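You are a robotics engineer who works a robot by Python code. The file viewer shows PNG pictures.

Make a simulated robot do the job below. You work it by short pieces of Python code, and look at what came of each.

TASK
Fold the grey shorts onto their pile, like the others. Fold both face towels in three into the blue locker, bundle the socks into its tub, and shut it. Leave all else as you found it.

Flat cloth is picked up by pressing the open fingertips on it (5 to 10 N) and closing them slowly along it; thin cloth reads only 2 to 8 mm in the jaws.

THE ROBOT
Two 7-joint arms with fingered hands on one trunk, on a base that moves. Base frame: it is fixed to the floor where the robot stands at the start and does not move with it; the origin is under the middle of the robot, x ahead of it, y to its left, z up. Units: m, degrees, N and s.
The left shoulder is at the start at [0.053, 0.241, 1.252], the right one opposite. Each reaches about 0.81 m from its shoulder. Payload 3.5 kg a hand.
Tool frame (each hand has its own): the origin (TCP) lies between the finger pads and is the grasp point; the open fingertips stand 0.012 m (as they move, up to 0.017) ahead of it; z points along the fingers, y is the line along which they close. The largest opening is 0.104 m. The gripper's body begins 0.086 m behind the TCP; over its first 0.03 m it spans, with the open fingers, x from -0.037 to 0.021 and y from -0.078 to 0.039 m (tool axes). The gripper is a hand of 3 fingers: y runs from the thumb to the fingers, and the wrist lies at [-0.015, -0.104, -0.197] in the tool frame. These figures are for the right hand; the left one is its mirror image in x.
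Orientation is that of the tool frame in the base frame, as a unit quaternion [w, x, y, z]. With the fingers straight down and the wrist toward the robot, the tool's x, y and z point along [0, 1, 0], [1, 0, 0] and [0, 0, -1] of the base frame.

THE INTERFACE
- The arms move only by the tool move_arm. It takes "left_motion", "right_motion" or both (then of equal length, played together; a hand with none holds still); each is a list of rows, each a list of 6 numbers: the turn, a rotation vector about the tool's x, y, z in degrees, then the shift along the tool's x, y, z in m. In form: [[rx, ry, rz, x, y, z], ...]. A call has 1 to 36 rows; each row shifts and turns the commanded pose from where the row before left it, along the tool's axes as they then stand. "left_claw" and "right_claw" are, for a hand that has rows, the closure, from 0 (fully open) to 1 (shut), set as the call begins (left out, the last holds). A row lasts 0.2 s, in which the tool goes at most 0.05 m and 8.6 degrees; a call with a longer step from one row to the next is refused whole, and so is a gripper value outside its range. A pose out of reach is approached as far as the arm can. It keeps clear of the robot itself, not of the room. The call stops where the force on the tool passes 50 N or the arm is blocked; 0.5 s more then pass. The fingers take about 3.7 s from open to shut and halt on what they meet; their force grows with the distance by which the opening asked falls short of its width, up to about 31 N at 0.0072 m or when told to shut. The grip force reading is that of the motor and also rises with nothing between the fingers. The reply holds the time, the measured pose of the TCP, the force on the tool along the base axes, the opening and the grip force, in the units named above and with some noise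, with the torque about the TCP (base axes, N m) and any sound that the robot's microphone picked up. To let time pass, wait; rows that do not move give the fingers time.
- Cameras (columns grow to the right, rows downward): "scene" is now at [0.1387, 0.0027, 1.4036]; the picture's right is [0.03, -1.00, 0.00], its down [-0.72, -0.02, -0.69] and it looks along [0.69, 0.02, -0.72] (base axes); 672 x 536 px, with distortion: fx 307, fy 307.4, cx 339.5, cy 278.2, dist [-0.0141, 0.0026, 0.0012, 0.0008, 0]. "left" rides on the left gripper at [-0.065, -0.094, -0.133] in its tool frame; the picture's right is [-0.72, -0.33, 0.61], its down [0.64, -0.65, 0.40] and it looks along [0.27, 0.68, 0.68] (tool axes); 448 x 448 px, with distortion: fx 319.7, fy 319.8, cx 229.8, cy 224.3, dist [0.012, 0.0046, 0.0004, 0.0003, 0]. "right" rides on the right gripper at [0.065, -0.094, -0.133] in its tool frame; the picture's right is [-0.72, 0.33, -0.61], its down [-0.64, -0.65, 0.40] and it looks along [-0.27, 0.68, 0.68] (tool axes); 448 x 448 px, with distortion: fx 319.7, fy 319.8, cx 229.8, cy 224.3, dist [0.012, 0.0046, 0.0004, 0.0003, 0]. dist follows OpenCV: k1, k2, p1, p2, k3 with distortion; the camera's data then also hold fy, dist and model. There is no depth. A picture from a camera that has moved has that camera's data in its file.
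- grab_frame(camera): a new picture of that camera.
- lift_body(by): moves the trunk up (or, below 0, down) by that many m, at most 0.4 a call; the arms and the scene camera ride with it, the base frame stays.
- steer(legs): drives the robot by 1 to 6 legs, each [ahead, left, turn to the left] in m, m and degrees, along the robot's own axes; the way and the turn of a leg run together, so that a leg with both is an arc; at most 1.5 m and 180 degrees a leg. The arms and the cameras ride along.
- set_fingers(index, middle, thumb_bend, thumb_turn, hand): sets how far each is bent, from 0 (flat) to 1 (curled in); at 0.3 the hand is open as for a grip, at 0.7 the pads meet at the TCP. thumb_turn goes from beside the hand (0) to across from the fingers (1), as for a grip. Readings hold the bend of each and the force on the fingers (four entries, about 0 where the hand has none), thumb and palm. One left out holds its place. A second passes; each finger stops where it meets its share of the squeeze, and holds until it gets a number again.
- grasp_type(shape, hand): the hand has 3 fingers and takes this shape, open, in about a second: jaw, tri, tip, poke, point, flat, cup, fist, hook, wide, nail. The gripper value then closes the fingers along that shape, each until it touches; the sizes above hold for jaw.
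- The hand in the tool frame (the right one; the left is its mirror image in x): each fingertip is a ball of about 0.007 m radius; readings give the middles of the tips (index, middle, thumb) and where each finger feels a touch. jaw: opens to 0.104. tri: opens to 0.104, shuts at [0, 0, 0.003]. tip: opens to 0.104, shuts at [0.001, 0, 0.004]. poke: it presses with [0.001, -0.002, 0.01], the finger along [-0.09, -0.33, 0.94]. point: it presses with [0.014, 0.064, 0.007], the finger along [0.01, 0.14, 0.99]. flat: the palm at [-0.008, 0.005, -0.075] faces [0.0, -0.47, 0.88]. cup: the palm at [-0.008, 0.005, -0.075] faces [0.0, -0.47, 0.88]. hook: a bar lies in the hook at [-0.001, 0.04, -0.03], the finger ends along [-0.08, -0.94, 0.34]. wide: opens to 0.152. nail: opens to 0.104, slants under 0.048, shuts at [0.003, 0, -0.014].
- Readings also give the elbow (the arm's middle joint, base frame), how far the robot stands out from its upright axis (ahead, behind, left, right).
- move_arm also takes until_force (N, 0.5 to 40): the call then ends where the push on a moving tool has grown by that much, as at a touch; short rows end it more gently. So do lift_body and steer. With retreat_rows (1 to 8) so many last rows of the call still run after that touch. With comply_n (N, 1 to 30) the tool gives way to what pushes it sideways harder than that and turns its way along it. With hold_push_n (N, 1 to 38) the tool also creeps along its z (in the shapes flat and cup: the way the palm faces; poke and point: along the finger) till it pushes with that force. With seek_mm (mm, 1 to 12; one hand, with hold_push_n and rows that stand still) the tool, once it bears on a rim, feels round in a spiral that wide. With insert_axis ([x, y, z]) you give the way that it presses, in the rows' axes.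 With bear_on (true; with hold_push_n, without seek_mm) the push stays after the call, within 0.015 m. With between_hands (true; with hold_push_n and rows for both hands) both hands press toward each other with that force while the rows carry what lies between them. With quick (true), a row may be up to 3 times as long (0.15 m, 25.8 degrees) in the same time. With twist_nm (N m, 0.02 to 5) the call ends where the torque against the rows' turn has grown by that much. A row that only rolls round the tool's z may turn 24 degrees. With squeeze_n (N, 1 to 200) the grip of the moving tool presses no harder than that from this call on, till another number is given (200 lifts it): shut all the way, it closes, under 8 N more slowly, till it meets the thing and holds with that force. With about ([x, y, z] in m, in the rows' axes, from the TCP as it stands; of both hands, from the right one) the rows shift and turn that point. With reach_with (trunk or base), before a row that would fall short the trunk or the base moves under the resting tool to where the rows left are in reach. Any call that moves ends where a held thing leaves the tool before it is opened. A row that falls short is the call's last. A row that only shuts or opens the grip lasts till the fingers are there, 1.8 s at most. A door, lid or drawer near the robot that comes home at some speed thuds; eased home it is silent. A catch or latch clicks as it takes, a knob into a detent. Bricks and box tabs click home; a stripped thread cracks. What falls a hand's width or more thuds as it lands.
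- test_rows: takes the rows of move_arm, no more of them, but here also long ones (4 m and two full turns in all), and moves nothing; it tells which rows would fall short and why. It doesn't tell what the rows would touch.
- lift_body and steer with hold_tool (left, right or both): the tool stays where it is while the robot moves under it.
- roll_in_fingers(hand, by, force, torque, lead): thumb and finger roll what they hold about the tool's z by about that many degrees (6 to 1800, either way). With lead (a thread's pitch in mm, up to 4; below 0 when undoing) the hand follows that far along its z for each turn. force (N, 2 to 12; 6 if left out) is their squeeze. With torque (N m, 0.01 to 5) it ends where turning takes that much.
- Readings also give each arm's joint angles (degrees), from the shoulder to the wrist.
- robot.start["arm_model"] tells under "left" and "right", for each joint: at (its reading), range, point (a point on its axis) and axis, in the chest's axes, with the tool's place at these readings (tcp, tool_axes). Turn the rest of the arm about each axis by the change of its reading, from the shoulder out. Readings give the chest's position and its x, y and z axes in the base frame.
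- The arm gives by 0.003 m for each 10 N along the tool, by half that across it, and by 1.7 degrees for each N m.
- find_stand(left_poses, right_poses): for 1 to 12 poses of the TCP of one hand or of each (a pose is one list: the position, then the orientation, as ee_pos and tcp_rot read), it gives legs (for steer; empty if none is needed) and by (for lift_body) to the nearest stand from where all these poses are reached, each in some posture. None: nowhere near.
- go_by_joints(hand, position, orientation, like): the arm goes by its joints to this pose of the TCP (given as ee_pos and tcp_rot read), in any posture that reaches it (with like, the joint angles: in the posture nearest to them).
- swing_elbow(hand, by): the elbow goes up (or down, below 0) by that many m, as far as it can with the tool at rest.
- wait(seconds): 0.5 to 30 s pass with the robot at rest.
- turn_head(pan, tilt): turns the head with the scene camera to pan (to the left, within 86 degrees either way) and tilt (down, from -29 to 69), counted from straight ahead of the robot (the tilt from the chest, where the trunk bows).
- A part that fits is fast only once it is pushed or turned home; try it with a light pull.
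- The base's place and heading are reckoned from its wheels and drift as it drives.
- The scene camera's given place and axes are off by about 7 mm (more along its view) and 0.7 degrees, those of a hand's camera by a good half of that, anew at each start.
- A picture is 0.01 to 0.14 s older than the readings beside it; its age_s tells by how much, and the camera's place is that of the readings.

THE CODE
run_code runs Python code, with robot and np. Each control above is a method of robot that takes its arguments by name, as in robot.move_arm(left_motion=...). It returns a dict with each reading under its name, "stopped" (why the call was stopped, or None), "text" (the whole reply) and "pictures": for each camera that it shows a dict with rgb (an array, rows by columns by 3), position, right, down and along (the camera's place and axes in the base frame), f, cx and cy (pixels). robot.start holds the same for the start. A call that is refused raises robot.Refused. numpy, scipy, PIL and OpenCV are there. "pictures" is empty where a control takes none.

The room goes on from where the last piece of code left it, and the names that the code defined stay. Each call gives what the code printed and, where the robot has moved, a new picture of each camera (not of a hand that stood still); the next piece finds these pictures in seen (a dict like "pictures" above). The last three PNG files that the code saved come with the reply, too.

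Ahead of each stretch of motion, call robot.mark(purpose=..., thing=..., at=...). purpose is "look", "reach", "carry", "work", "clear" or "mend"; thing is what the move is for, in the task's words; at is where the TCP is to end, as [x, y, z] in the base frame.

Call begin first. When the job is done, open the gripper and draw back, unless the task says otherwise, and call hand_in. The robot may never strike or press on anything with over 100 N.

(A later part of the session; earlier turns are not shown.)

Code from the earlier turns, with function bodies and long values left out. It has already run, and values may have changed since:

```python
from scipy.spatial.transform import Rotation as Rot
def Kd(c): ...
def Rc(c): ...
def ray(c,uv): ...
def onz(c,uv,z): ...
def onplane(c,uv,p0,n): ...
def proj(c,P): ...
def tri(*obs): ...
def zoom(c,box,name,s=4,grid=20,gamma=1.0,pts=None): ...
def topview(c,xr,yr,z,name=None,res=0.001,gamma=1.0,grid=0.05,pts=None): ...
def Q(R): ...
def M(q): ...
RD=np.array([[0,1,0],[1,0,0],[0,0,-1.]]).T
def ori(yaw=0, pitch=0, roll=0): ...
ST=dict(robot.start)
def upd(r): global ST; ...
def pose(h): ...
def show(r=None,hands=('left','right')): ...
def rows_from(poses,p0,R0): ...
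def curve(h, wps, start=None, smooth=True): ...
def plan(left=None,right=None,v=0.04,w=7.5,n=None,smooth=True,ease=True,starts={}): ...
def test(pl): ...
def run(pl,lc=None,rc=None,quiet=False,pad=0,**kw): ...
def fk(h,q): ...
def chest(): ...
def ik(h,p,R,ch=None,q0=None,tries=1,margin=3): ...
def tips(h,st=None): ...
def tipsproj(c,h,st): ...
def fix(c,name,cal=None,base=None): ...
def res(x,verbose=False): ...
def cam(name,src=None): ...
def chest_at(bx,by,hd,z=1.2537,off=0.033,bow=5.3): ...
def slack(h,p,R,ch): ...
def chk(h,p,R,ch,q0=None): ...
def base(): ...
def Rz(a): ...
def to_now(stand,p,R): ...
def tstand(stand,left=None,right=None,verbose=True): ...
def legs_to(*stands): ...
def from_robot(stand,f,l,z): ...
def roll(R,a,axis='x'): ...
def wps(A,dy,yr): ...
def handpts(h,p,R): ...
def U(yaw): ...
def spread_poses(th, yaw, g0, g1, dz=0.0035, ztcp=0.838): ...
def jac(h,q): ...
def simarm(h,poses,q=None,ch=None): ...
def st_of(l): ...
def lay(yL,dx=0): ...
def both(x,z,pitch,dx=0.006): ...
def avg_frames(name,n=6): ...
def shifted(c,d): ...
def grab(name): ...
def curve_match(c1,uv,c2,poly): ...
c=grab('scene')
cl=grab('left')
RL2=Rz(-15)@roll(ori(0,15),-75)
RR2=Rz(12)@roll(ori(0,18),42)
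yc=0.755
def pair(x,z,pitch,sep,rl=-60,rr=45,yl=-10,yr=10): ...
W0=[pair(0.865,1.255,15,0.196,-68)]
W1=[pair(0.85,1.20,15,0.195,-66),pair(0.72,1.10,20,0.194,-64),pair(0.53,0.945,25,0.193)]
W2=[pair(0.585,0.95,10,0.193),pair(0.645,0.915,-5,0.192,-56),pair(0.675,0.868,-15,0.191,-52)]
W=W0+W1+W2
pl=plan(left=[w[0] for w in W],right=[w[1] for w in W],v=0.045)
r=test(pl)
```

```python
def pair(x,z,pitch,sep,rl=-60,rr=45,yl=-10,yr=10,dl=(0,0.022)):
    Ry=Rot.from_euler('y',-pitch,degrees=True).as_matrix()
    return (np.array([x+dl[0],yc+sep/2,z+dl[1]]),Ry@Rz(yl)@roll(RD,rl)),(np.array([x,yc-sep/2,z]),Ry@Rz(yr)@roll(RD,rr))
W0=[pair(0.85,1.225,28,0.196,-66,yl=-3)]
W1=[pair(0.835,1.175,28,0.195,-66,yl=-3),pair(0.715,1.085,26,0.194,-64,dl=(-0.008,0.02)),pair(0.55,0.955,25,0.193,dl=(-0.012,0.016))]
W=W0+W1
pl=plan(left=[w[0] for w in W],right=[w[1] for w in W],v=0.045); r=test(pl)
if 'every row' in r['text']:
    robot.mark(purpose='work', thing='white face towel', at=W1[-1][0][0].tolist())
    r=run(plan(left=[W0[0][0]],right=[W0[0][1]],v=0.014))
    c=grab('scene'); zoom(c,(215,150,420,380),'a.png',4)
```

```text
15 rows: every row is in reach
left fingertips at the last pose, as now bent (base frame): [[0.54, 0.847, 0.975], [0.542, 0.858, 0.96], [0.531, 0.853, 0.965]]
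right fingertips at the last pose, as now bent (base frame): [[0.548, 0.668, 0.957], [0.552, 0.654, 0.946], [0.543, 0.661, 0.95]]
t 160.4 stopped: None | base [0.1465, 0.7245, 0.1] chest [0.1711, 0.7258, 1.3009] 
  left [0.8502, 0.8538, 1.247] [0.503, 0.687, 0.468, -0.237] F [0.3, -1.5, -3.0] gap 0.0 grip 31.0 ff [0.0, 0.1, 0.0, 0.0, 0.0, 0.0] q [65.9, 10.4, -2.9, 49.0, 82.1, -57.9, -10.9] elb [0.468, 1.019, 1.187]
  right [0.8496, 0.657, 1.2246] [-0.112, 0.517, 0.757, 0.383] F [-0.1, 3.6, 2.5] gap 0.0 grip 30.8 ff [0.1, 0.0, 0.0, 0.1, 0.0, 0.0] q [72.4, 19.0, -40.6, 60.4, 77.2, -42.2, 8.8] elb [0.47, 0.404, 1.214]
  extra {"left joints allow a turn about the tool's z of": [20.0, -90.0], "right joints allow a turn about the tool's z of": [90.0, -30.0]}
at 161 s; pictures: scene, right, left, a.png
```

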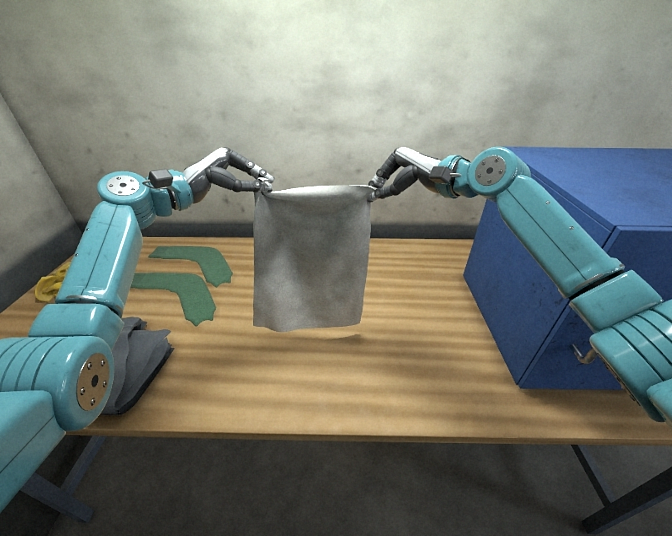

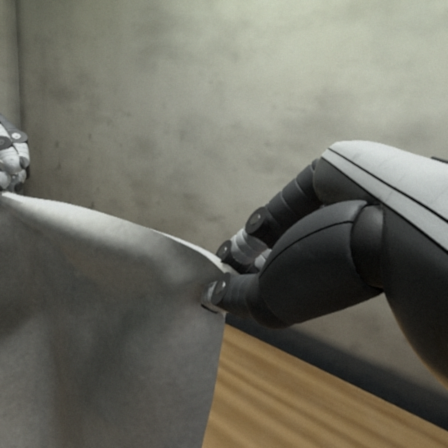

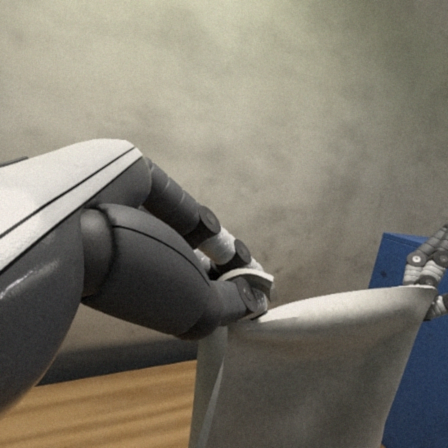

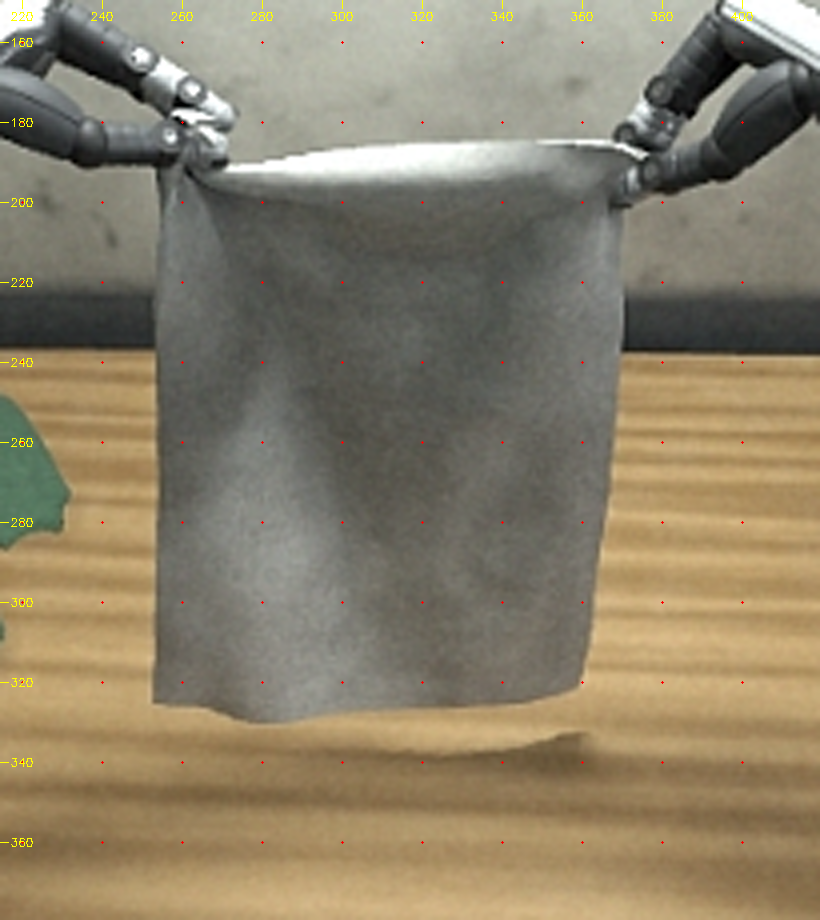

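```python
W1=[pair(0.836,1.185,28,0.195,-66,yl=-3),pair(0.715,1.085,26,0.194,-64,dl=(-0.008,0.02)),pair(0.55,0.955,25,0.193,dl=(-0.012,0.016))]
r=run(plan(left=[w[0] for w in W1],right=[w[1] for w in W1],v=0.03))
r=upd(robot.turn_head(pan=0,tilt=52))
c=grab('scene'); topview(c,(0.48,1.0),(0.5,1.05),0.824,'a.png',res=0.0006,grid=0.05);
```

```text
t 166.7 stopped: None | base [0.1465, 0.7245, 0.1] chest [0.1712, 0.7257, 1.2999] 
  left [0.5393, 0.8507, 0.9704] [0.437, 0.729, 0.475, -0.228] F [0.9, -0.8, -2.9] gap 0.0 grip 31.0 ff [0.0, 0.0, 0.0, 0.1, 0.0, 0.1] q [-8.9, 17.4, 1.7, 109.7, 89.8, -50.4, -24.2] elb [0.157, 1.057, 1.012]
  right [0.5488, 0.6595, 0.9561] [-0.135, 0.528, 0.752, 0.369] F [0.1, 2.4, 2.1] gap 0.0 grip 31.1 ff [0.0, 0.0, 0.0, 0.1, 0.0, 0.0] q [3.1, 37.9, -34.8, 118.0, 31.4, -20.6, 37.0] elb [0.211, 0.313, 1.05]
  extra {"left joints allow a turn about the tool's z of": [160.0, -160.0], "right joints allow a turn about the tool's z of": [60.0, -290.0]}
at 168 s; pictures: scene, right, left, a.png
```

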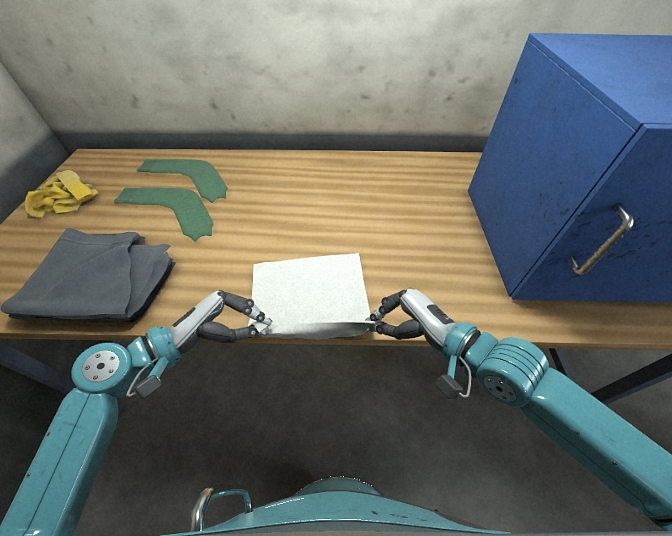

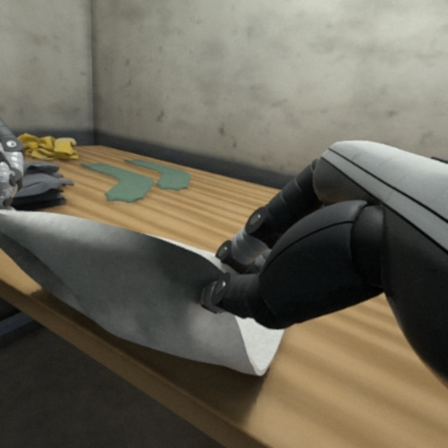

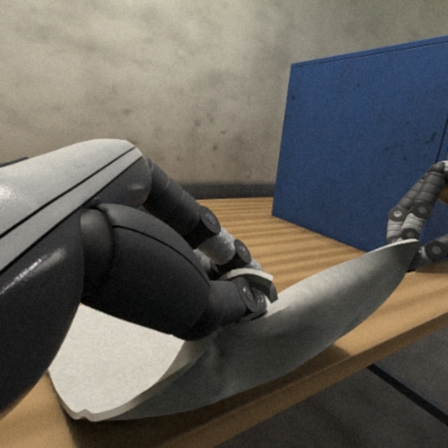

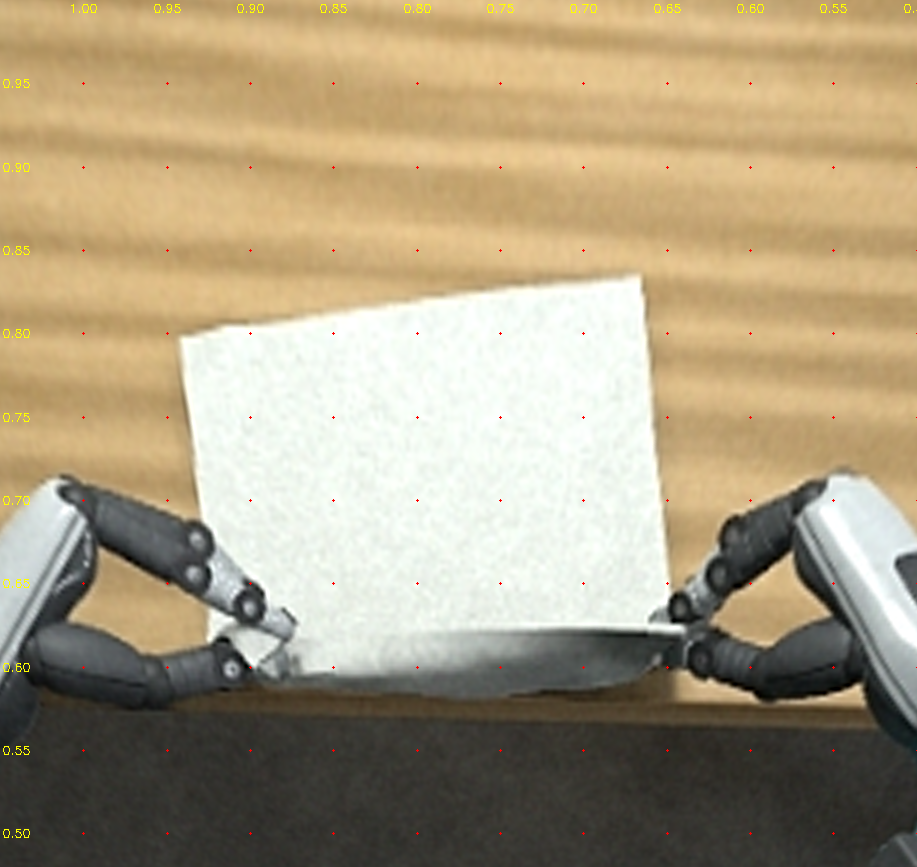

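```python
pL,RL=pose('left'); pR,RR=pose('right')
robot.mark(purpose='work', thing='white face towel', at=(pR+[-0.03,0.004,0]).tolist())
r=run(plan(left=[(pL+[0.0,0.002,-0.003],RL)],right=[(pR+[-0.032,0.005,0.0],RR)],n=5))
c=grab('scene'); topview(c,(0.48,1.0),(0.5,1.05),0.824,'a.png',res=0.0006,grid=0.05);
zoom(grab('right'),(0,180,320,448),'b.png',3); zoom(grab('left'),(0,200,448,448),'c.png',3)
```

```text
t 169.2 stopped: None | base [0.1465, 0.7245, 0.1] chest [0.1713, 0.7257, 1.2999] 
  left [0.5398, 0.8529, 0.9677] [0.436, 0.729, 0.475, -0.229] F [0.3, -0.3, -2.4] gap 0.0 grip 31.1 ff [0.0, 0.1, 0.0, 0.1, 0.0, 0.0] q [-8.8, 17.5, 1.8, 108.9, 90.3, -50.7, -24.9] elb [0.158, 1.058, 1.012]
  right [0.5173, 0.664, 0.9555] [-0.135, 0.529, 0.753, 0.368] F [0.5, 2.2, 1.9] gap 0.0 grip 30.9 ff [0.0, 0.0, 0.1, 0.0, 0.0, 0.0] q [-4.0, 37.1, -32.4, 122.8, 27.1, -21.4, 37.1] elb [0.181, 0.316, 1.048]
  extra {"left joints allow a turn about the tool's z of": [160.0, -170.0], "right joints allow a turn about the tool's z of": [50.0, -290.0]}
at 169 s; pictures: scene, right, a.png, b.png, c.png
```

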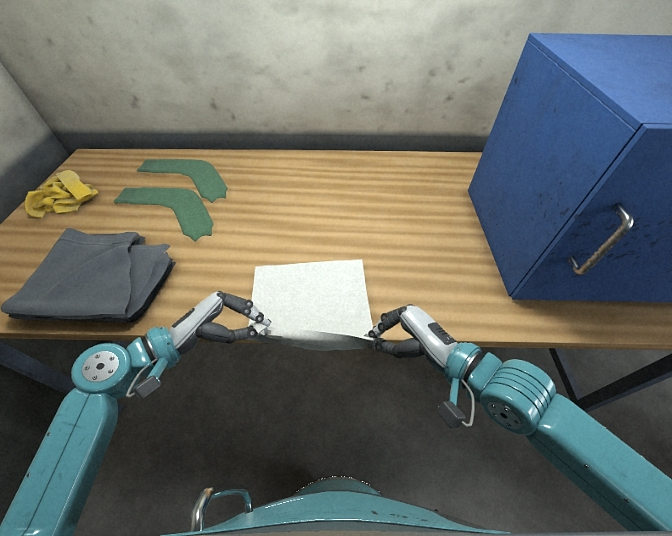

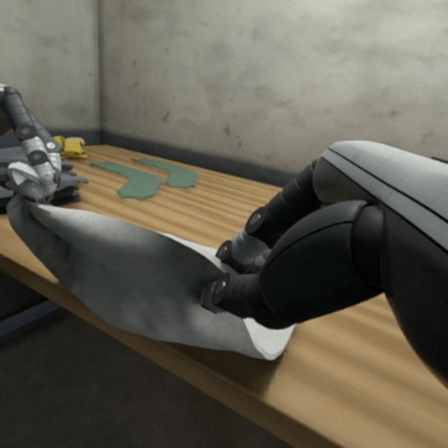

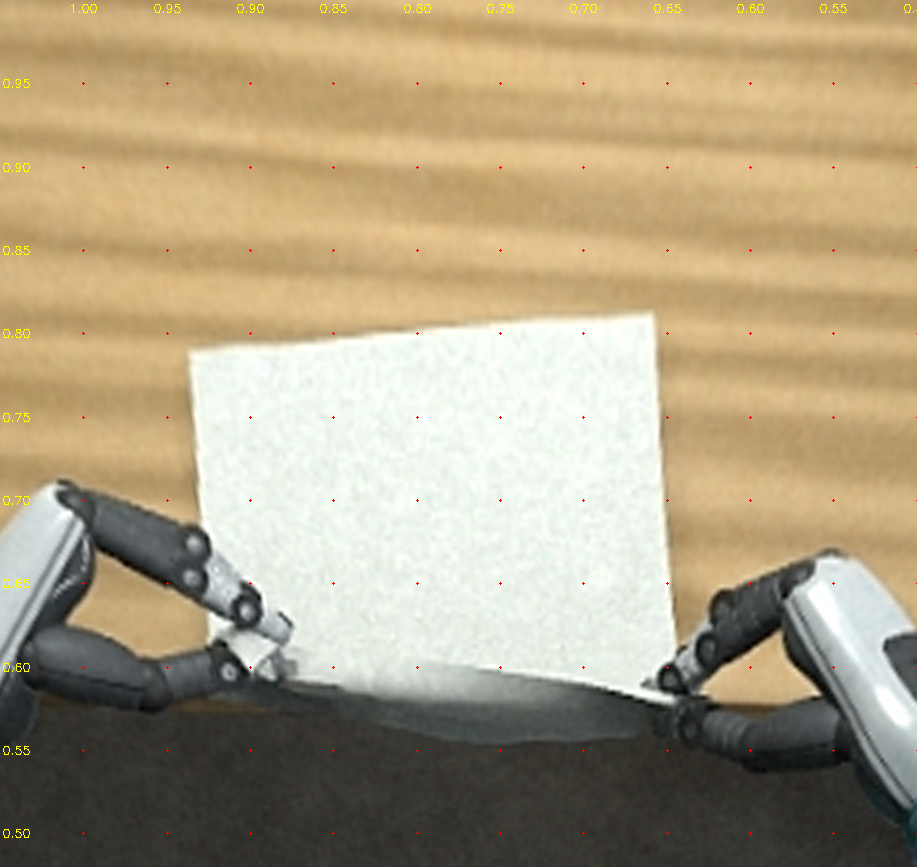

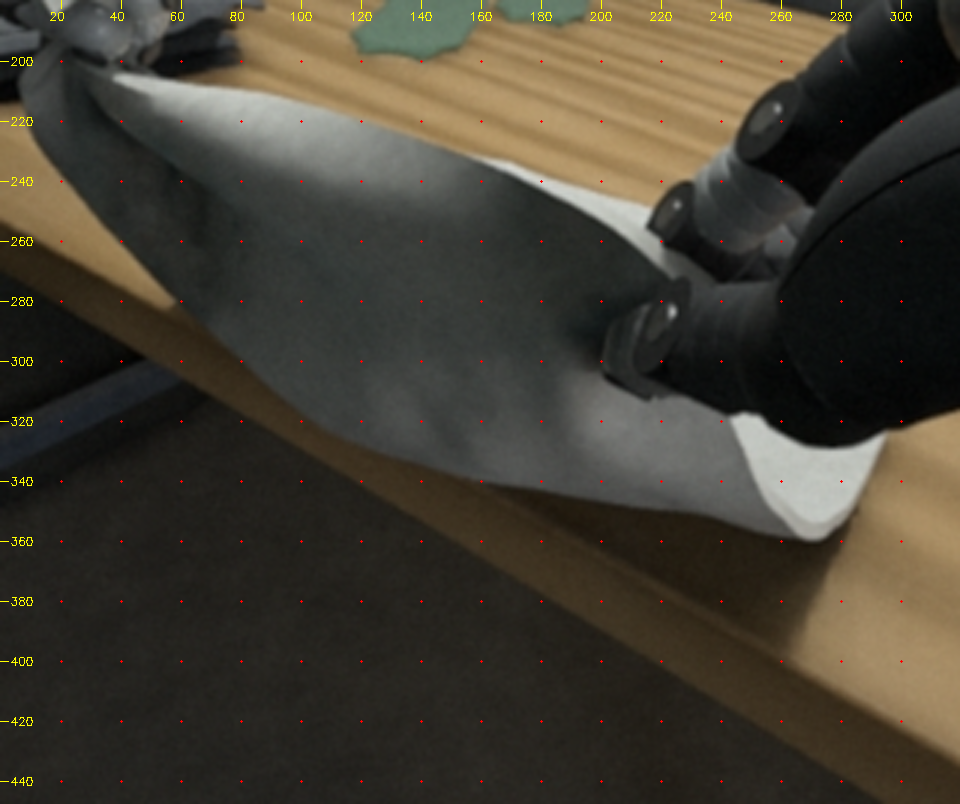

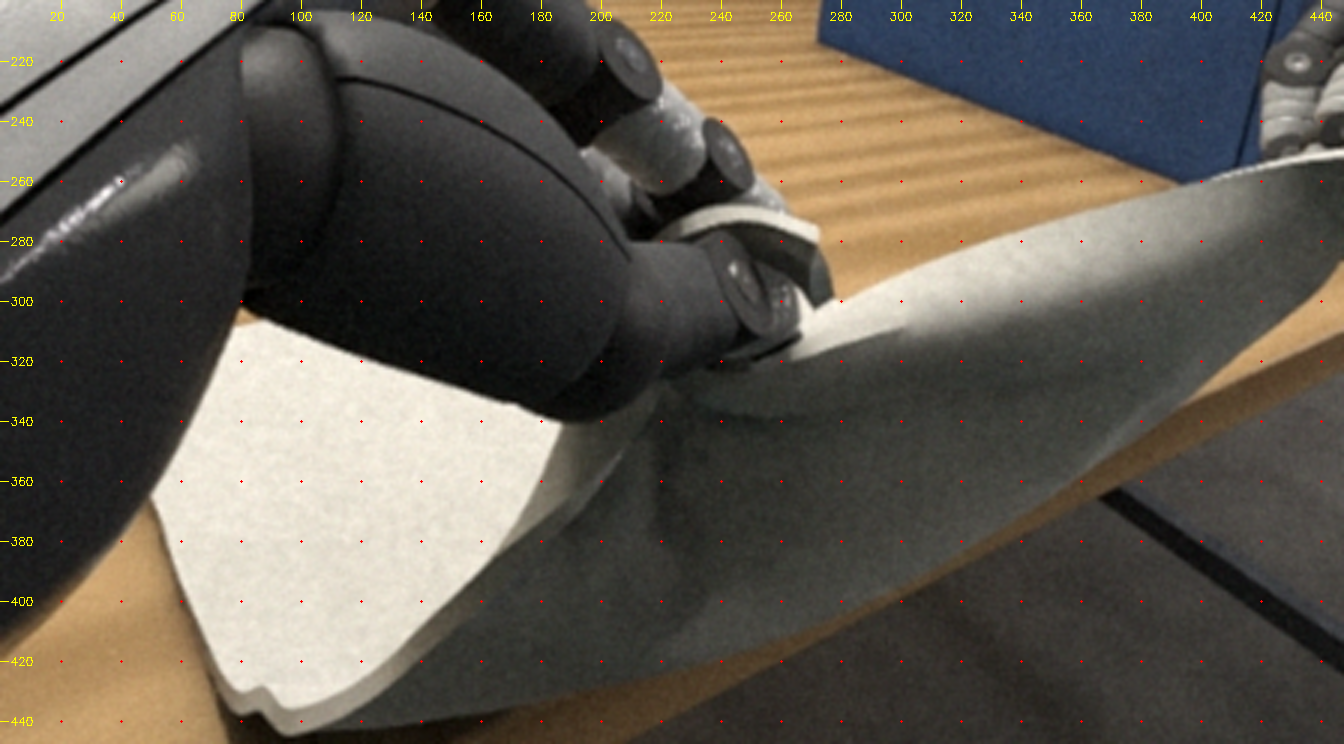

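```python
def orr(pitch,yaw,rl): return Rot.from_euler('y',-pitch,degrees=True).as_matrix()@Rz(yaw)@roll(RD,rl)
Lw=[([0.552,0.854,0.945],orr(15,-10,-60)),([0.603,0.857,0.915],orr(0,-10,-58)),([0.637,0.859,0.874],orr(-14,-10,-56))]
Rw=[([0.560,0.661,0.935],orr(15,10,45)),([0.618,0.664,0.903],orr(0,10,45)),([0.654,0.666,0.858],orr(-14,10,45))]
pl=plan(left=Lw,right=Rw,v=0.018,w=6); r=test(pl)
if 'every row' in r['text']:
    robot.mark(purpose='work', thing='white face towel', at=Lw[-1][0])
    r=run(pl)
    c=grab('scene'); topview(c,(0.48,1.0),(0.5,1.05),0.826,'a.png',res=0.0006,grid=0.05);
```

```text
11 rows: every row is in reach
left fingertips at the last pose, as now bent (base frame): [[0.64, 0.852, 0.877], [0.633, 0.864, 0.864], [0.627, 0.859, 0.875]]
right fingertips at the last pose, as now bent (base frame): [[0.655, 0.675, 0.861], [0.65, 0.661, 0.85], [0.646, 0.668, 0.859]]
t 171.8 stopped: None | base [0.1465, 0.7245, 0.1] chest [0.1715, 0.7258, 1.2999] 
  left [0.6375, 0.8586, 0.8743] [0.232, 0.628, 0.601, -0.436] F [1.4, -3.0, -2.5] gap 0.0 grip 31.0 ff [0.0, 0.0, 0.0, 0.0, 0.0, 0.1] q [23.0, 18.8, -12.7, 68.9, 76.4, -62.3, 5.1] elb [0.314, 1.057, 1.037]
  right [0.6543, 0.6682, 0.8594] [-0.381, 0.616, 0.667, 0.175] F [-1.6, 4.7, 2.6] gap 0.0 grip 30.5 ff [0.0, 0.0, 0.0, 0.0, 0.1, 0.0] q [37.9, 23.4, -48.9, 67.1, 78.5, -42.7, 20.7] elb [0.367, 0.385, 1.073]
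  extra {"left joints allow a turn about the tool's z of": [40.0, -110.0], "right joints allow a turn about the tool's z of": [90.0, -40.0]}
at 172 s; pictures: scene, right, left, a.png
```

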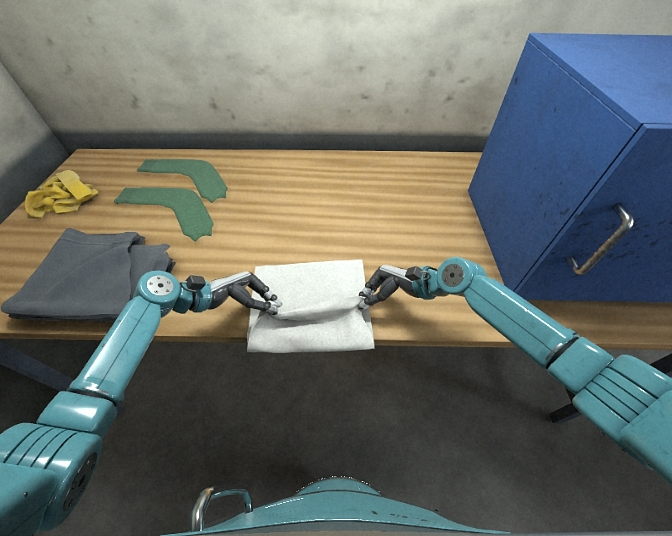

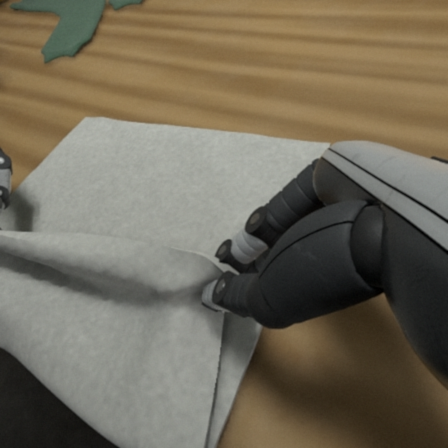

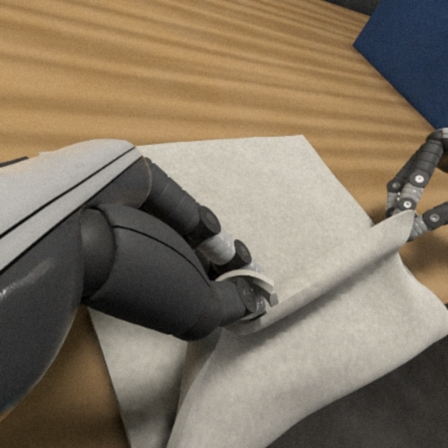

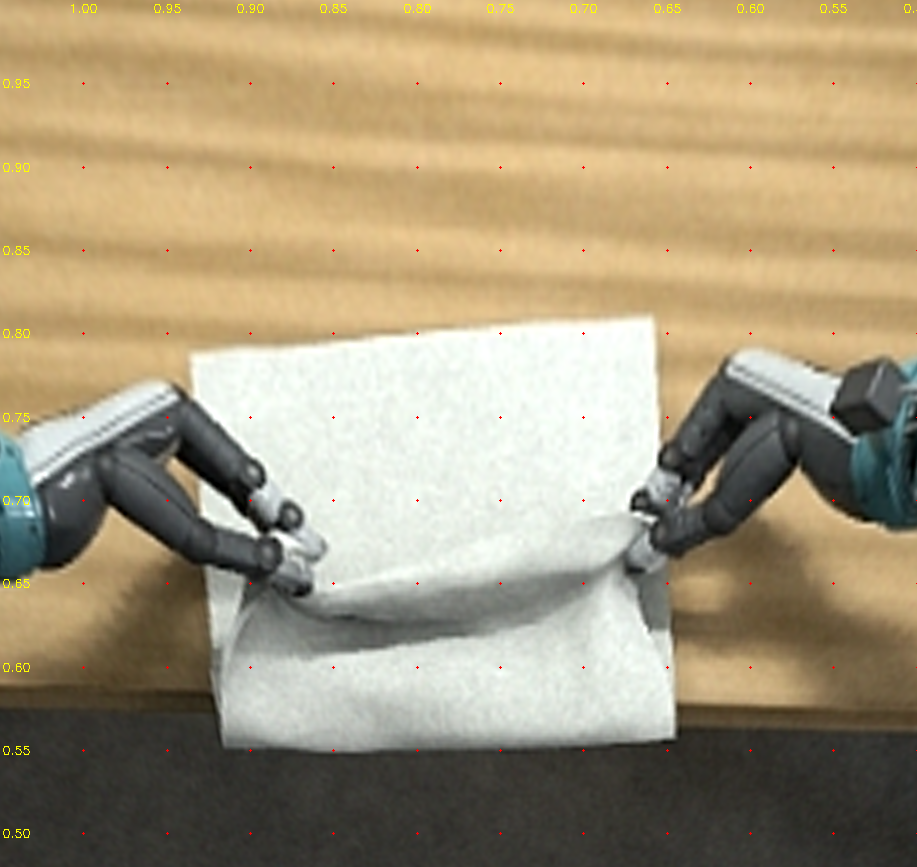

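```python
pL,RL=pose('left'); pR,RR=pose('right')
r=run(plan(left=[(pL+[-0.022,-0.001,-0.002],RL)],right=[(pR+[0,0.001,0],RR)],n=3),quiet=True)
pL,RL=pose('left'); pR,RR=pose('right')
robot.mark(purpose='clear', thing='white face towel', at=(pL+[0.02,0.09,0.05]).tolist())
r=run(plan(left=[(pL+[0,0.012,0.002],RL)],right=[(pR+[0,-0.003,0.003],RR)],n=6,ease=False),lc=0.62,rc=0.62,quiet=True)
pl=plan(left=[(pL+[0.004,0.075,0.012],RL),([0.71,0.95,0.93],orr(5,-10,-25))],right=[(pR+[0.002,-0.035,0.02],RR),([0.73,0.63,0.93],orr(5,10,20))],v=0.025); r=test(pl)
if 'every row' in r['text']: r=run(pl)
c=grab('scene'); topview(c,(0.48,1.0),(0.5,1.05),0.826,'a.png',res=0.0006,grid=0.05,gamma=1.5);
```

```text
9 rows: every row is in reach
left fingertips at the last pose, as now bent (base frame): [[0.736, 0.938, 0.931], [0.739, 0.953, 0.924], [0.683, 0.953, 0.925]]
right fingertips at the last pose, as now bent (base frame): [[0.756, 0.641, 0.93], [0.759, 0.626, 0.925], [0.703, 0.626, 0.925]]
t 177.1 stopped: None | base [0.1465, 0.7245, 0.1] chest [0.1712, 0.7256, 1.2999] 
  left [0.7101, 0.9494, 0.9302] [0.165, 0.755, 0.62, -0.134] F [0.5, 0.6, -2.0] gap 0.0386 grip 0.1 ff [0.1, 0.0, 0.0, 0.0, 0.0, 0.0] q [29.5, 28.3, -16.8, 82.1, 54.8, -57.8, 3.7] elb [0.334, 1.102, 1.068]
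  right [0.7302, 0.63, 0.9298] [-0.101, 0.627, 0.76, 0.137] F [-0.3, 0.5, 1.0] gap 0.0406 grip 0.1 ff [0.0, 0.0, 0.0, 0.0, 0.0, 0.0] q [47.7, 26.4, -53.6, 80.3, 41.1, -47.7, 37.6] elb [0.398, 0.371, 1.109]
  extra {"left joints allow a turn about the tool's z of": [60.0, -130.0], "right joints allow a turn about the tool's z of": [100.0, -70.0]}
at 177 s; pictures: scene, right, left, a.png
```

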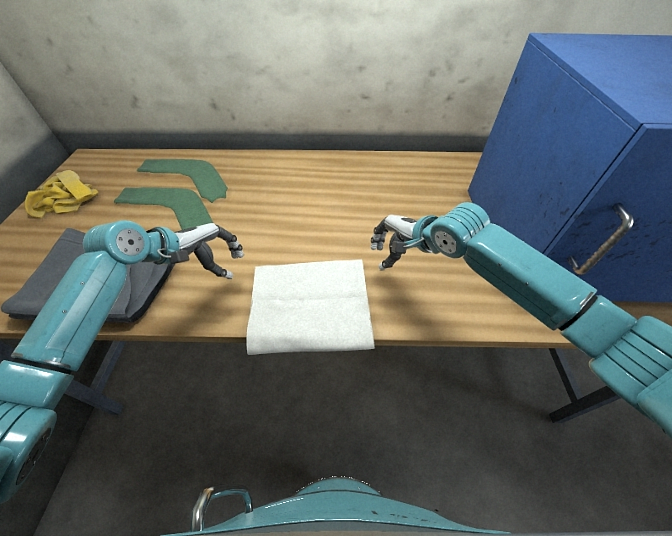

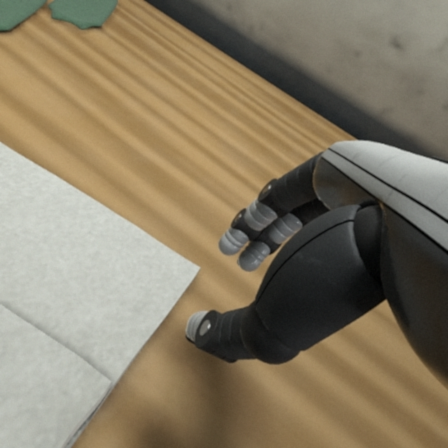

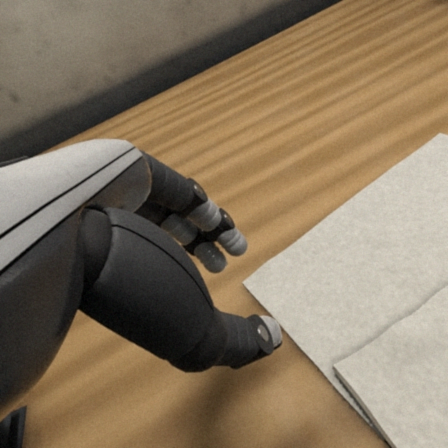

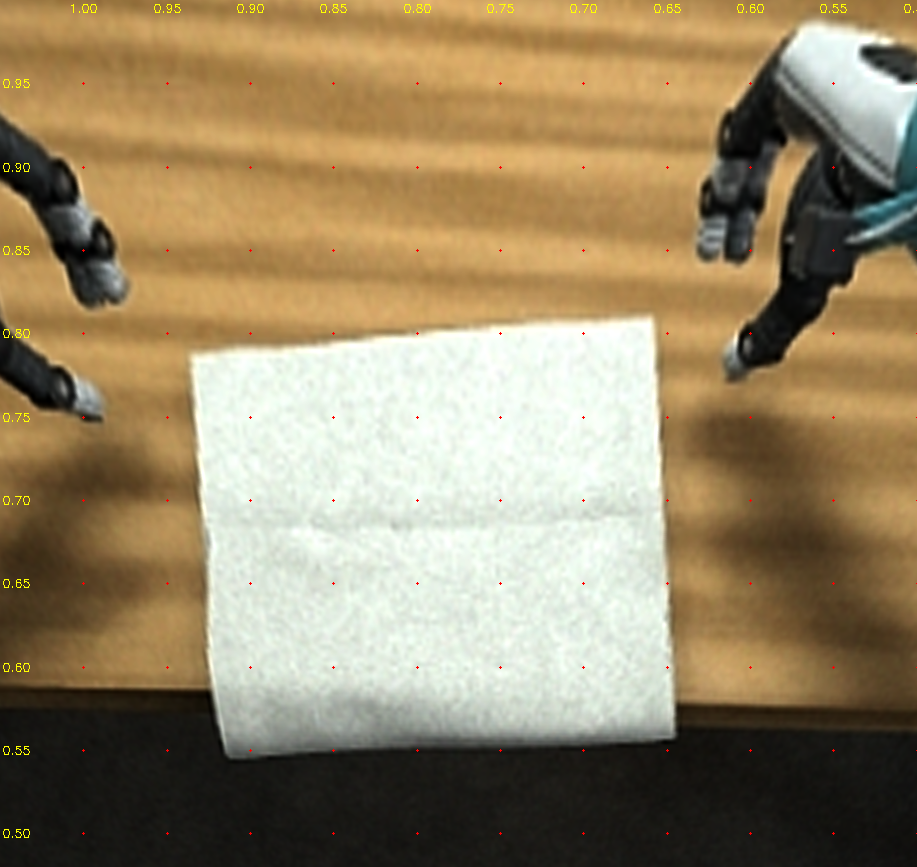

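```python
cl,cr=cam('left'),cam('right')
FL=onz(cl,(243,284),0.824); FR=onz(cr,(200,267),0.824); print(FL,FR,onz(cl,(334,364),0.831),onz(cr,(111,380),0.829))
ya=4; u=U(ya); vv=U(ya+90)
gL=FL-0.020*vv-0.0195*u; gR=FR+0.020*vv-0.0195*u; gL[2]=gR[2]=0.843
RL=ori(ya-4,-1.5); RR=ori(ya+4,-1.5)
pl=plan(left=[(gL+[-0.005,0.004,0.04],RL),(gL,RL)],right=[(gR+[-0.005,-0.004,0.04],RR),(gR,RR)],v=0.03); r=test(pl)
if 'every row' in r['text']:
    robot.mark(purpose='reach', thing='white face towel', at=gL.tolist())
    r=run(pl,lc=0.6,rc=0.6,quiet=True)
    rows=[[0,0,0,0,0,0.005]]+[[0]*6]*3
    r=upd(robot.move_arm(left_motion=rows,right_motion=rows,hold_push_n=6)); show(r)
```

```text
[0.7865 0.9363 0.824 ] [0.8125 0.6584 0.824 ] [0.6831 0.9199 0.831 ] [0.6883 0.6541 0.829 ]
6 rows: right hand would fall short: row 6 (row 6: the arm is stretched; short by 0.008 m and 0.0 degrees; the last pose is in reach with the trunk moved by -0.1 m; with reach_with the robot looks for a place from which the rows are in reach)
left fingertips at the last pose, as now bent (base frame): [[0.795, 0.909, 0.838], [0.795, 0.926, 0.838], [0.74, 0.914, 0.84]]
right fingertips at the last pose, as now bent (base frame): [[0.818, 0.686, 0.838], [0.82, 0.669, 0.838], [0.764, 0.673, 0.841]]
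at 177 s; pictures: scene
```

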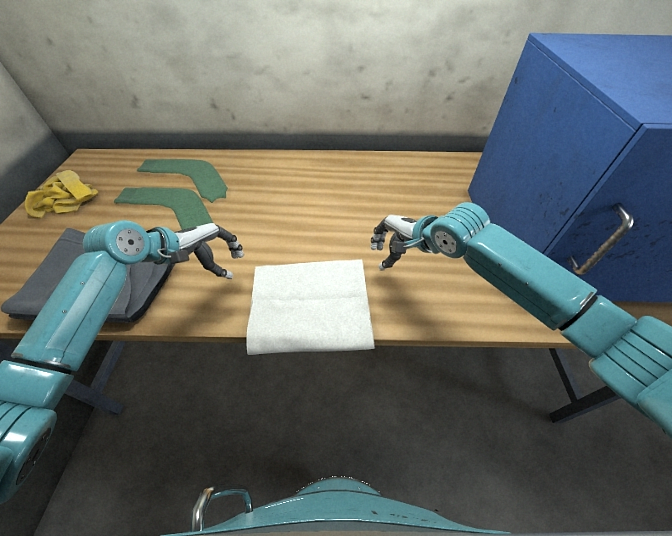

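```python
robot.mark(purpose='reach', thing='white face towel', at=gL.tolist())
r=upd(robot.lift_body(by=-0.05))
pl=plan(left=[(gL+[-0.005,0.004,0.025],RL),(gL,RL)],right=[(gR+[-0.005,-0.004,0.025],RR),(gR,RR)],v=0.025); r=test(pl)
if 'every row' in r['text']:
    r=run(pl,lc=0.6,rc=0.6,quiet=True)
    rows=[[0,0,0,0,0,0.005]]+[[0]*6]*3
    r=upd(robot.move_arm(left_motion=rows,right_motion=rows,hold_push_n=6)); show(r)
```

```text
6 rows: every row is in reach
left fingertips at the last pose, as now bent (base frame): [[0.795, 0.908, 0.837], [0.795, 0.925, 0.837], [0.74, 0.914, 0.84]]
right fingertips at the last pose, as now bent (base frame): [[0.818, 0.686, 0.837], [0.821, 0.669, 0.838], [0.765, 0.673, 0.84]]
t 181.2 stopped: None | base [0.1465, 0.7245, 0.1] chest [0.1815, 0.7256, 1.2504] 
  left [0.7686, 0.9139, 0.8339] [-0.007, 0.706, 0.708, -0.012] F [-0.3, 0.8, 5.8] gap 0.0417 grip 0.1 ff [0.3, 0.1, 0.0, 0.0, 0.0, 0.0] q [44.4, 14.6, -33.3, 66.9, 16.2, -62.5, 26.3] elb [0.407, 1.027, 1.034]
  right [0.7916, 0.6764, 0.8336] [-0.007, 0.657, 0.754, -0.011] F [0.2, 0.1, 1.7] gap 0.0426 grip 0.1 ff [0.0, 0.1, 0.0, 0.0, 0.1, 0.1] q [58.0, -2.8, -47.0, 41.1, 17.4, -53.0, 29.5] elb [0.452, 0.52, 1.081]
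  extra {'left_mean force': [-0.22, 0.51, 4.72], 'left_touch': [[-0.0103, 0.0284, 0.0119], None, None], 'right_mean force': [-0.04, -0.06, 1.2], "left joints allow a turn about the tool's z of": [60.0, -60.0], "right joints allow a turn about the tool's z of": [30.0, -30.0]}
at 181 s; pictures: scene, right, left
```

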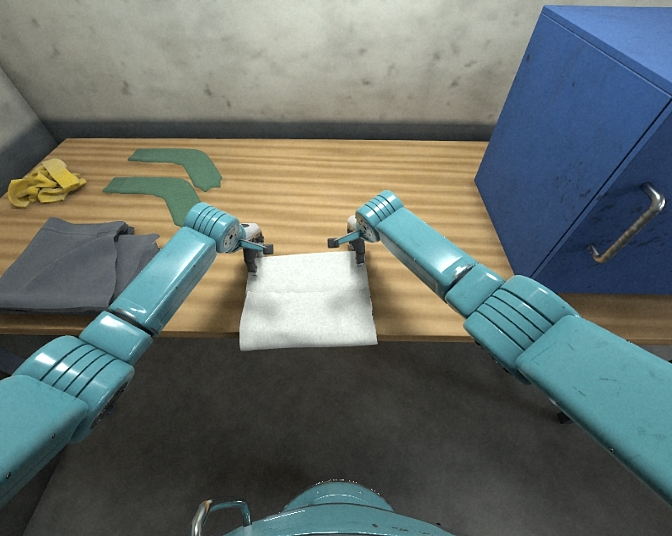

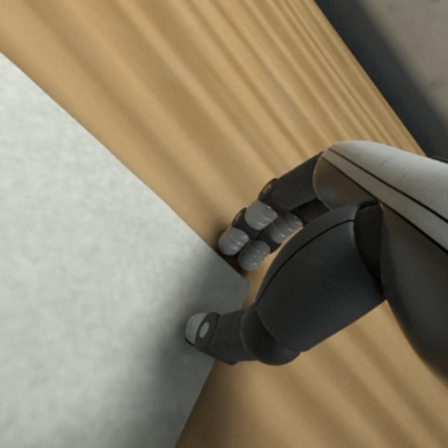

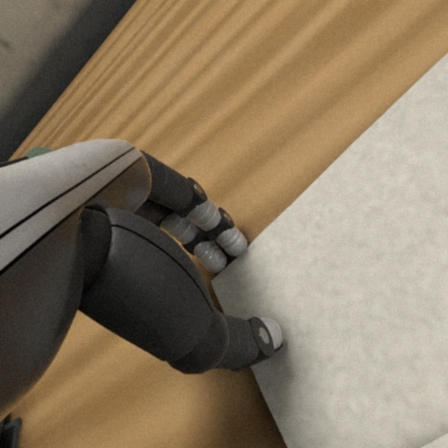

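```python
rows=[[0]*6]*2
r=upd(robot.move_arm(left_motion=rows,right_motion=rows,hold_push_n=6)); print(ST['left_force'],ST['right_force'])
rows=[[0,0,0,0,-0.0024,0]]*7+[[0]*6]*2
r=upd(robot.move_arm(left_motion=rows,right_motion=rows,left_claw=1,right_claw=1,hold_push_n=6)); show(r); print(ST['left_fingertips'],ST['right_fingertips'])
```

```text
[0.0, 0.6, 5.4] [0.4, -0.1, 6.2]
t 184.1 stopped: None | base [0.1464, 0.7245, 0.1] chest [0.181, 0.7255, 1.2504] 
  left [0.7519, 0.9137, 0.8351] [-0.005, 0.706, 0.708, -0.012] F [1.1, -0.7, 6.8] gap 0.0 grip 30.5 ff [0.1, 0.0, 0.0, 0.0, 0.1, 0.1] q [41.2, 16.4, -33.0, 73.1, 15.6, -64.9, 27.8] elb [0.394, 1.036, 1.024]
  right [0.7759, 0.6748, 0.8343] [-0.007, 0.657, 0.754, -0.01] F [-0.5, 1.0, 6.3] gap 0.0 grip 31.1 ff [0.0, 0.1, 0.0, 0.0, 0.0, 0.0] q [54.2, 0.4, -47.3, 50.6, 15.7, -57.3, 31.9] elb [0.441, 0.504, 1.064]
  extra {'left_mean force': [1.84, -0.15, 7.01], 'right_mean force': [0.9, 0.25, 6.65], "left joints allow a turn about the tool's z of": [70.0, -70.0], "right joints allow a turn about the tool's z of": [40.0, -40.0]}
[[-0.0064, 0.0027, 0.0044], [0.0122, 0.002, 0.0018], [0.0004, -0.0127, 0.0031]] [[0.0068, 0.0045, 0.0049], [-0.0108, 0.0043, 0.0036], [0.0, -0.0123, 0.004]]
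at 184 s; pictures: scene, right, left
```

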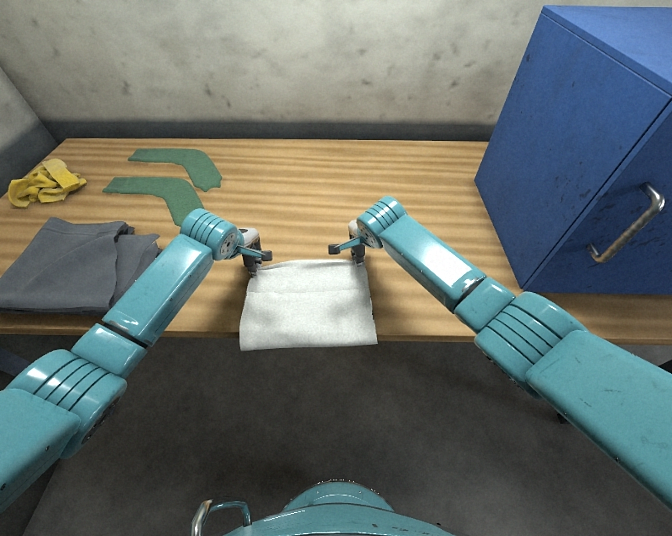

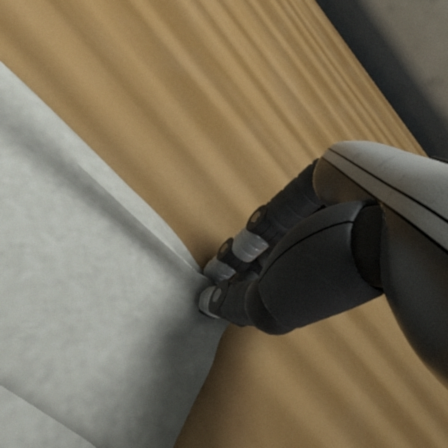

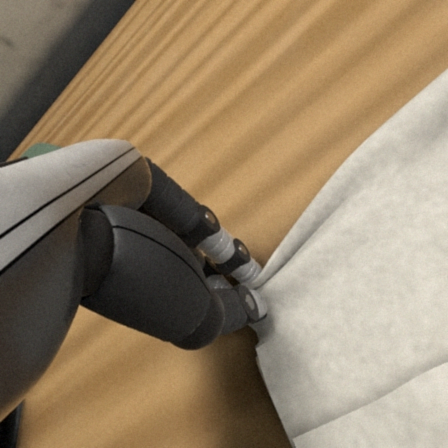

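```python
Lw=[([0.738,0.913,0.862],ori(0,8)),([0.695,0.912,0.885],ori(-3,28)),([0.648,0.910,0.862],ori(-5,46))]
Rw=[([0.758,0.674,0.868],ori(8,8)),([0.705,0.672,0.893],ori(8,28)),([0.645,0.671,0.862],ori(8,46))]
pl=plan(left=Lw,right=Rw,v=0.02,w=6); r=test(pl)
if 'every row' in r['text']:
    robot.mark(purpose='work', thing='white face towel', at=Lw[-1][0])
    r=run(pl)
    c=grab('scene'); topview(c,(0.48,0.9),(0.55,1.05),0.83,'a.png',res=0.0006,grid=0.05,gamma=1.5);
```

```text
10 rows: every row is in reach
left fingertips at the last pose, as now bent (base frame): [[0.652, 0.904, 0.857], [0.651, 0.923, 0.857], [0.641, 0.911, 0.847]]
right fingertips at the last pose, as now bent (base frame): [[0.65, 0.676, 0.858], [0.652, 0.659, 0.859], [0.64, 0.67, 0.848]]
t 186.6 stopped: None | base [0.1465, 0.7245, 0.1] chest [0.1821, 0.7256, 1.2502] 
  left [0.6468, 0.9107, 0.8575] [0.284, 0.683, 0.62, 0.263] F [-0.3, 0.2, 0.2] gap 0.0 grip 31.4 ff [0.1, 0.0, 0.0, 0.0, 0.0, 0.1] q [-6.8, 11.2, -13.7, 104.2, -48.6, -12.7, 56.6] elb [0.167, 1.0181, 0.952]
  right [0.6446, 0.6704, 0.8584] [0.255, 0.604, 0.696, 0.293] F [1.3, 0.0, 1.9] gap 0.0 grip 31.1 ff [0.0, 0.1, 0.1, 0.0, 0.0, 0.0] q [10.5, 16.3, -48.9, 97.7, -65.9, -41.0, 83.6] elb [0.247, 0.421, 0.956]
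  extra {"left joints allow a turn about the tool's z of": [120.0, -10.0], "right joints allow a turn about the tool's z of": [40.0, -130.0]}
at 187 s; pictures: scene, right, left, a.png
```

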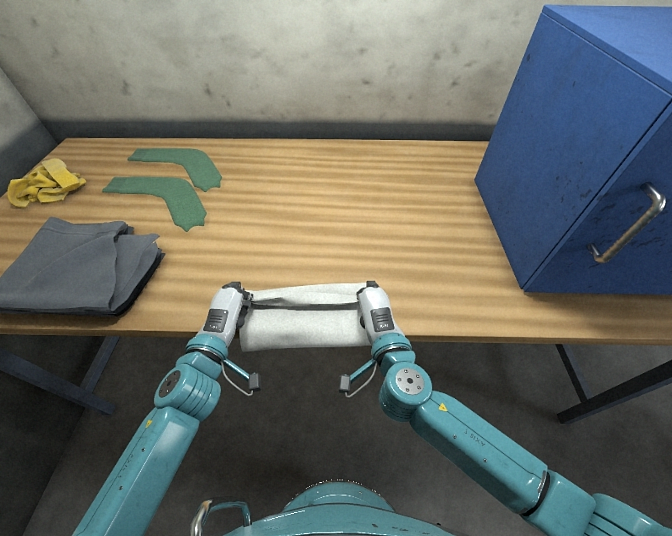

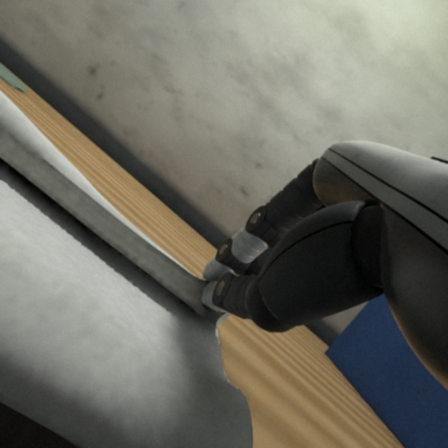

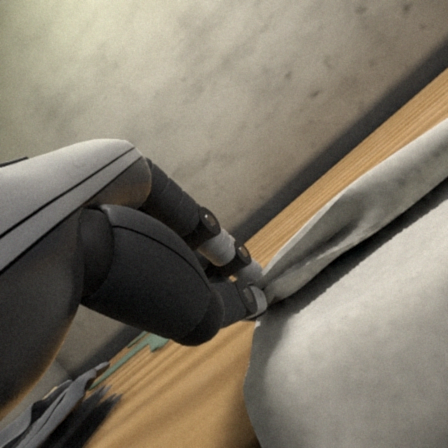

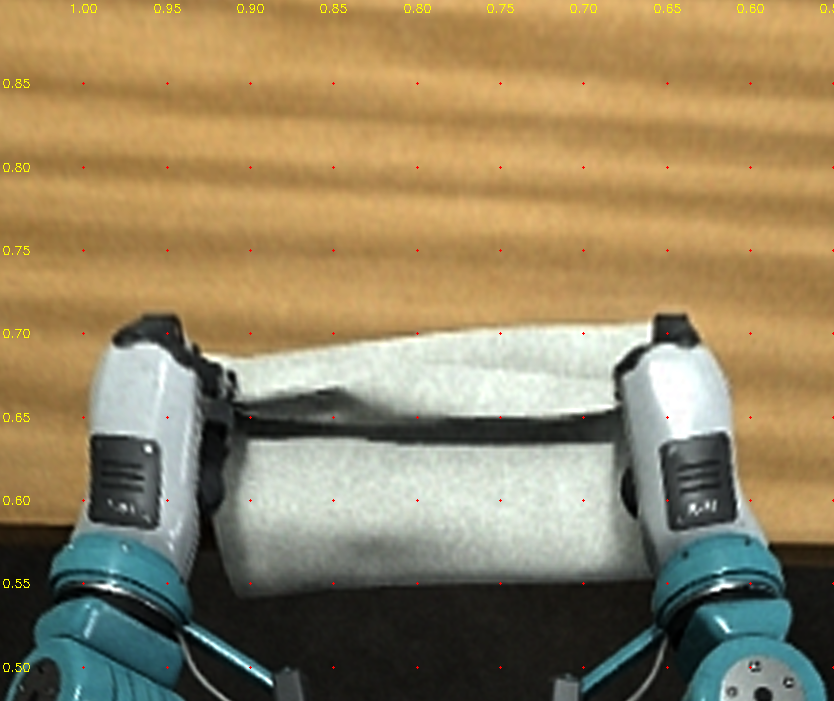

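```python
pL,RL=pose('left'); pR,RR=pose('right')
robot.mark(purpose='clear', thing='white face towel', at=[0.55,0.92,0.90])
d=np.array([0.002,0,0.009])
r=run(plan(left=[(pL+d+RL@[0,0.004,0],RL)],right=[(pR+d+RR@[0,0.004,0],RR)],n=5,ease=False),lc=0.78,rc=0.78)
zoom(grab('right'),(0,60,320,448),'b.png',2); 
pL,RL=pose('left'); pR,RR=pose('right')
d1=np.array([-0.075,0,-0.002]); d2=np.array([-0.11,0,0.04])
pl=plan(left=[(pL+d1,RL),(pL+d2+[0,0.02,0],ori(-15,40))],right=[(pR+d1,RR),(pR+d2+[0,-0.02,0],ori(18,40))],v=0.015); r=test(pl)
if 'every row' in r['text']: r=run(pl)
c=grab('scene'); topview(c,(0.48,0.9),(0.55,1.05),0.83,'a.png',res=0.0006,grid=0.05,gamma=1.5);
```

```text
t 188.0 stopped: None | base [0.1465, 0.7245, 0.1] chest [0.1822, 0.7257, 1.2502] 
  left [0.6524, 0.9109, 0.8695] [0.284, 0.682, 0.621, 0.263] F [-0.4, 1.1, -0.4] gap 0.023 grip 0.1 ff [0.1, 0.0, 0.0, 0.1, 0.0, 0.0] q [-5.4, 13.6, -15.7, 106.0, -45.5, -16.3, 55.7] elb [0.175, 1.03, 0.953]
  right [0.649, 0.6708, 0.8711] [0.255, 0.604, 0.696, 0.293] F [1.3, -0.5, 1.5] gap 0.0255 grip 0.0 ff [0.0, 0.0, 0.1, 0.0, 0.1, 0.0] q [11.3, 16.4, -48.5, 99.7, -62.5, -41.7, 80.0] elb [0.25, 0.42, 0.956]
  extra {"left joints allow a turn about the tool's z of": [120.0, -10.0], "right joints allow a turn about the tool's z of": [40.0, -130.0]}
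11 rows: every row is in reach
left fingertips at the last pose, as now bent (base frame): [[0.557, 0.921, 0.918], [0.561, 0.937, 0.918], [0.529, 0.934, 0.894]]
right fingertips at the last pose, as now bent (base frame): [[0.554, 0.662, 0.92], [0.559, 0.646, 0.92], [0.526, 0.647, 0.896]]
t 190.8 stopped: None | base [0.1465, 0.7245, 0.1] chest [0.1823, 0.7257, 1.2501] 
  left [0.5417, 0.9306, 0.909] [0.274, 0.746, 0.57, 0.209] F [-0.6, 0.4, -0.6] gap 0.023 grip 0.0 ff [0.1, 0.1, 0.0, 0.0, 0.0, 0.0] q [-23.7, 37.9, -15.2, 130.6, -33.7, -22.0, 58.9] elb [0.109, 1.145, 1.023]
  right [0.5391, 0.6514, 0.9101] [0.204, 0.554, 0.758, 0.276] F [1.0, -0.6, 1.4] gap 0.0255 grip 0.1 ff [0.0, 0.0, 0.0, 0.0, 0.0, 0.1] q [1.2, 33.7, -52.2, 128.0, -48.1, -46.8, 66.4] elb [0.199, 0.337, 0.984]
  extra {"left joints allow a turn about the tool's z of": [60.0, -50.0], "right joints allow a turn about the tool's z of": [40.0, -130.0]}
at 191 s; pictures: scene, right, left, b.png, a.png
```

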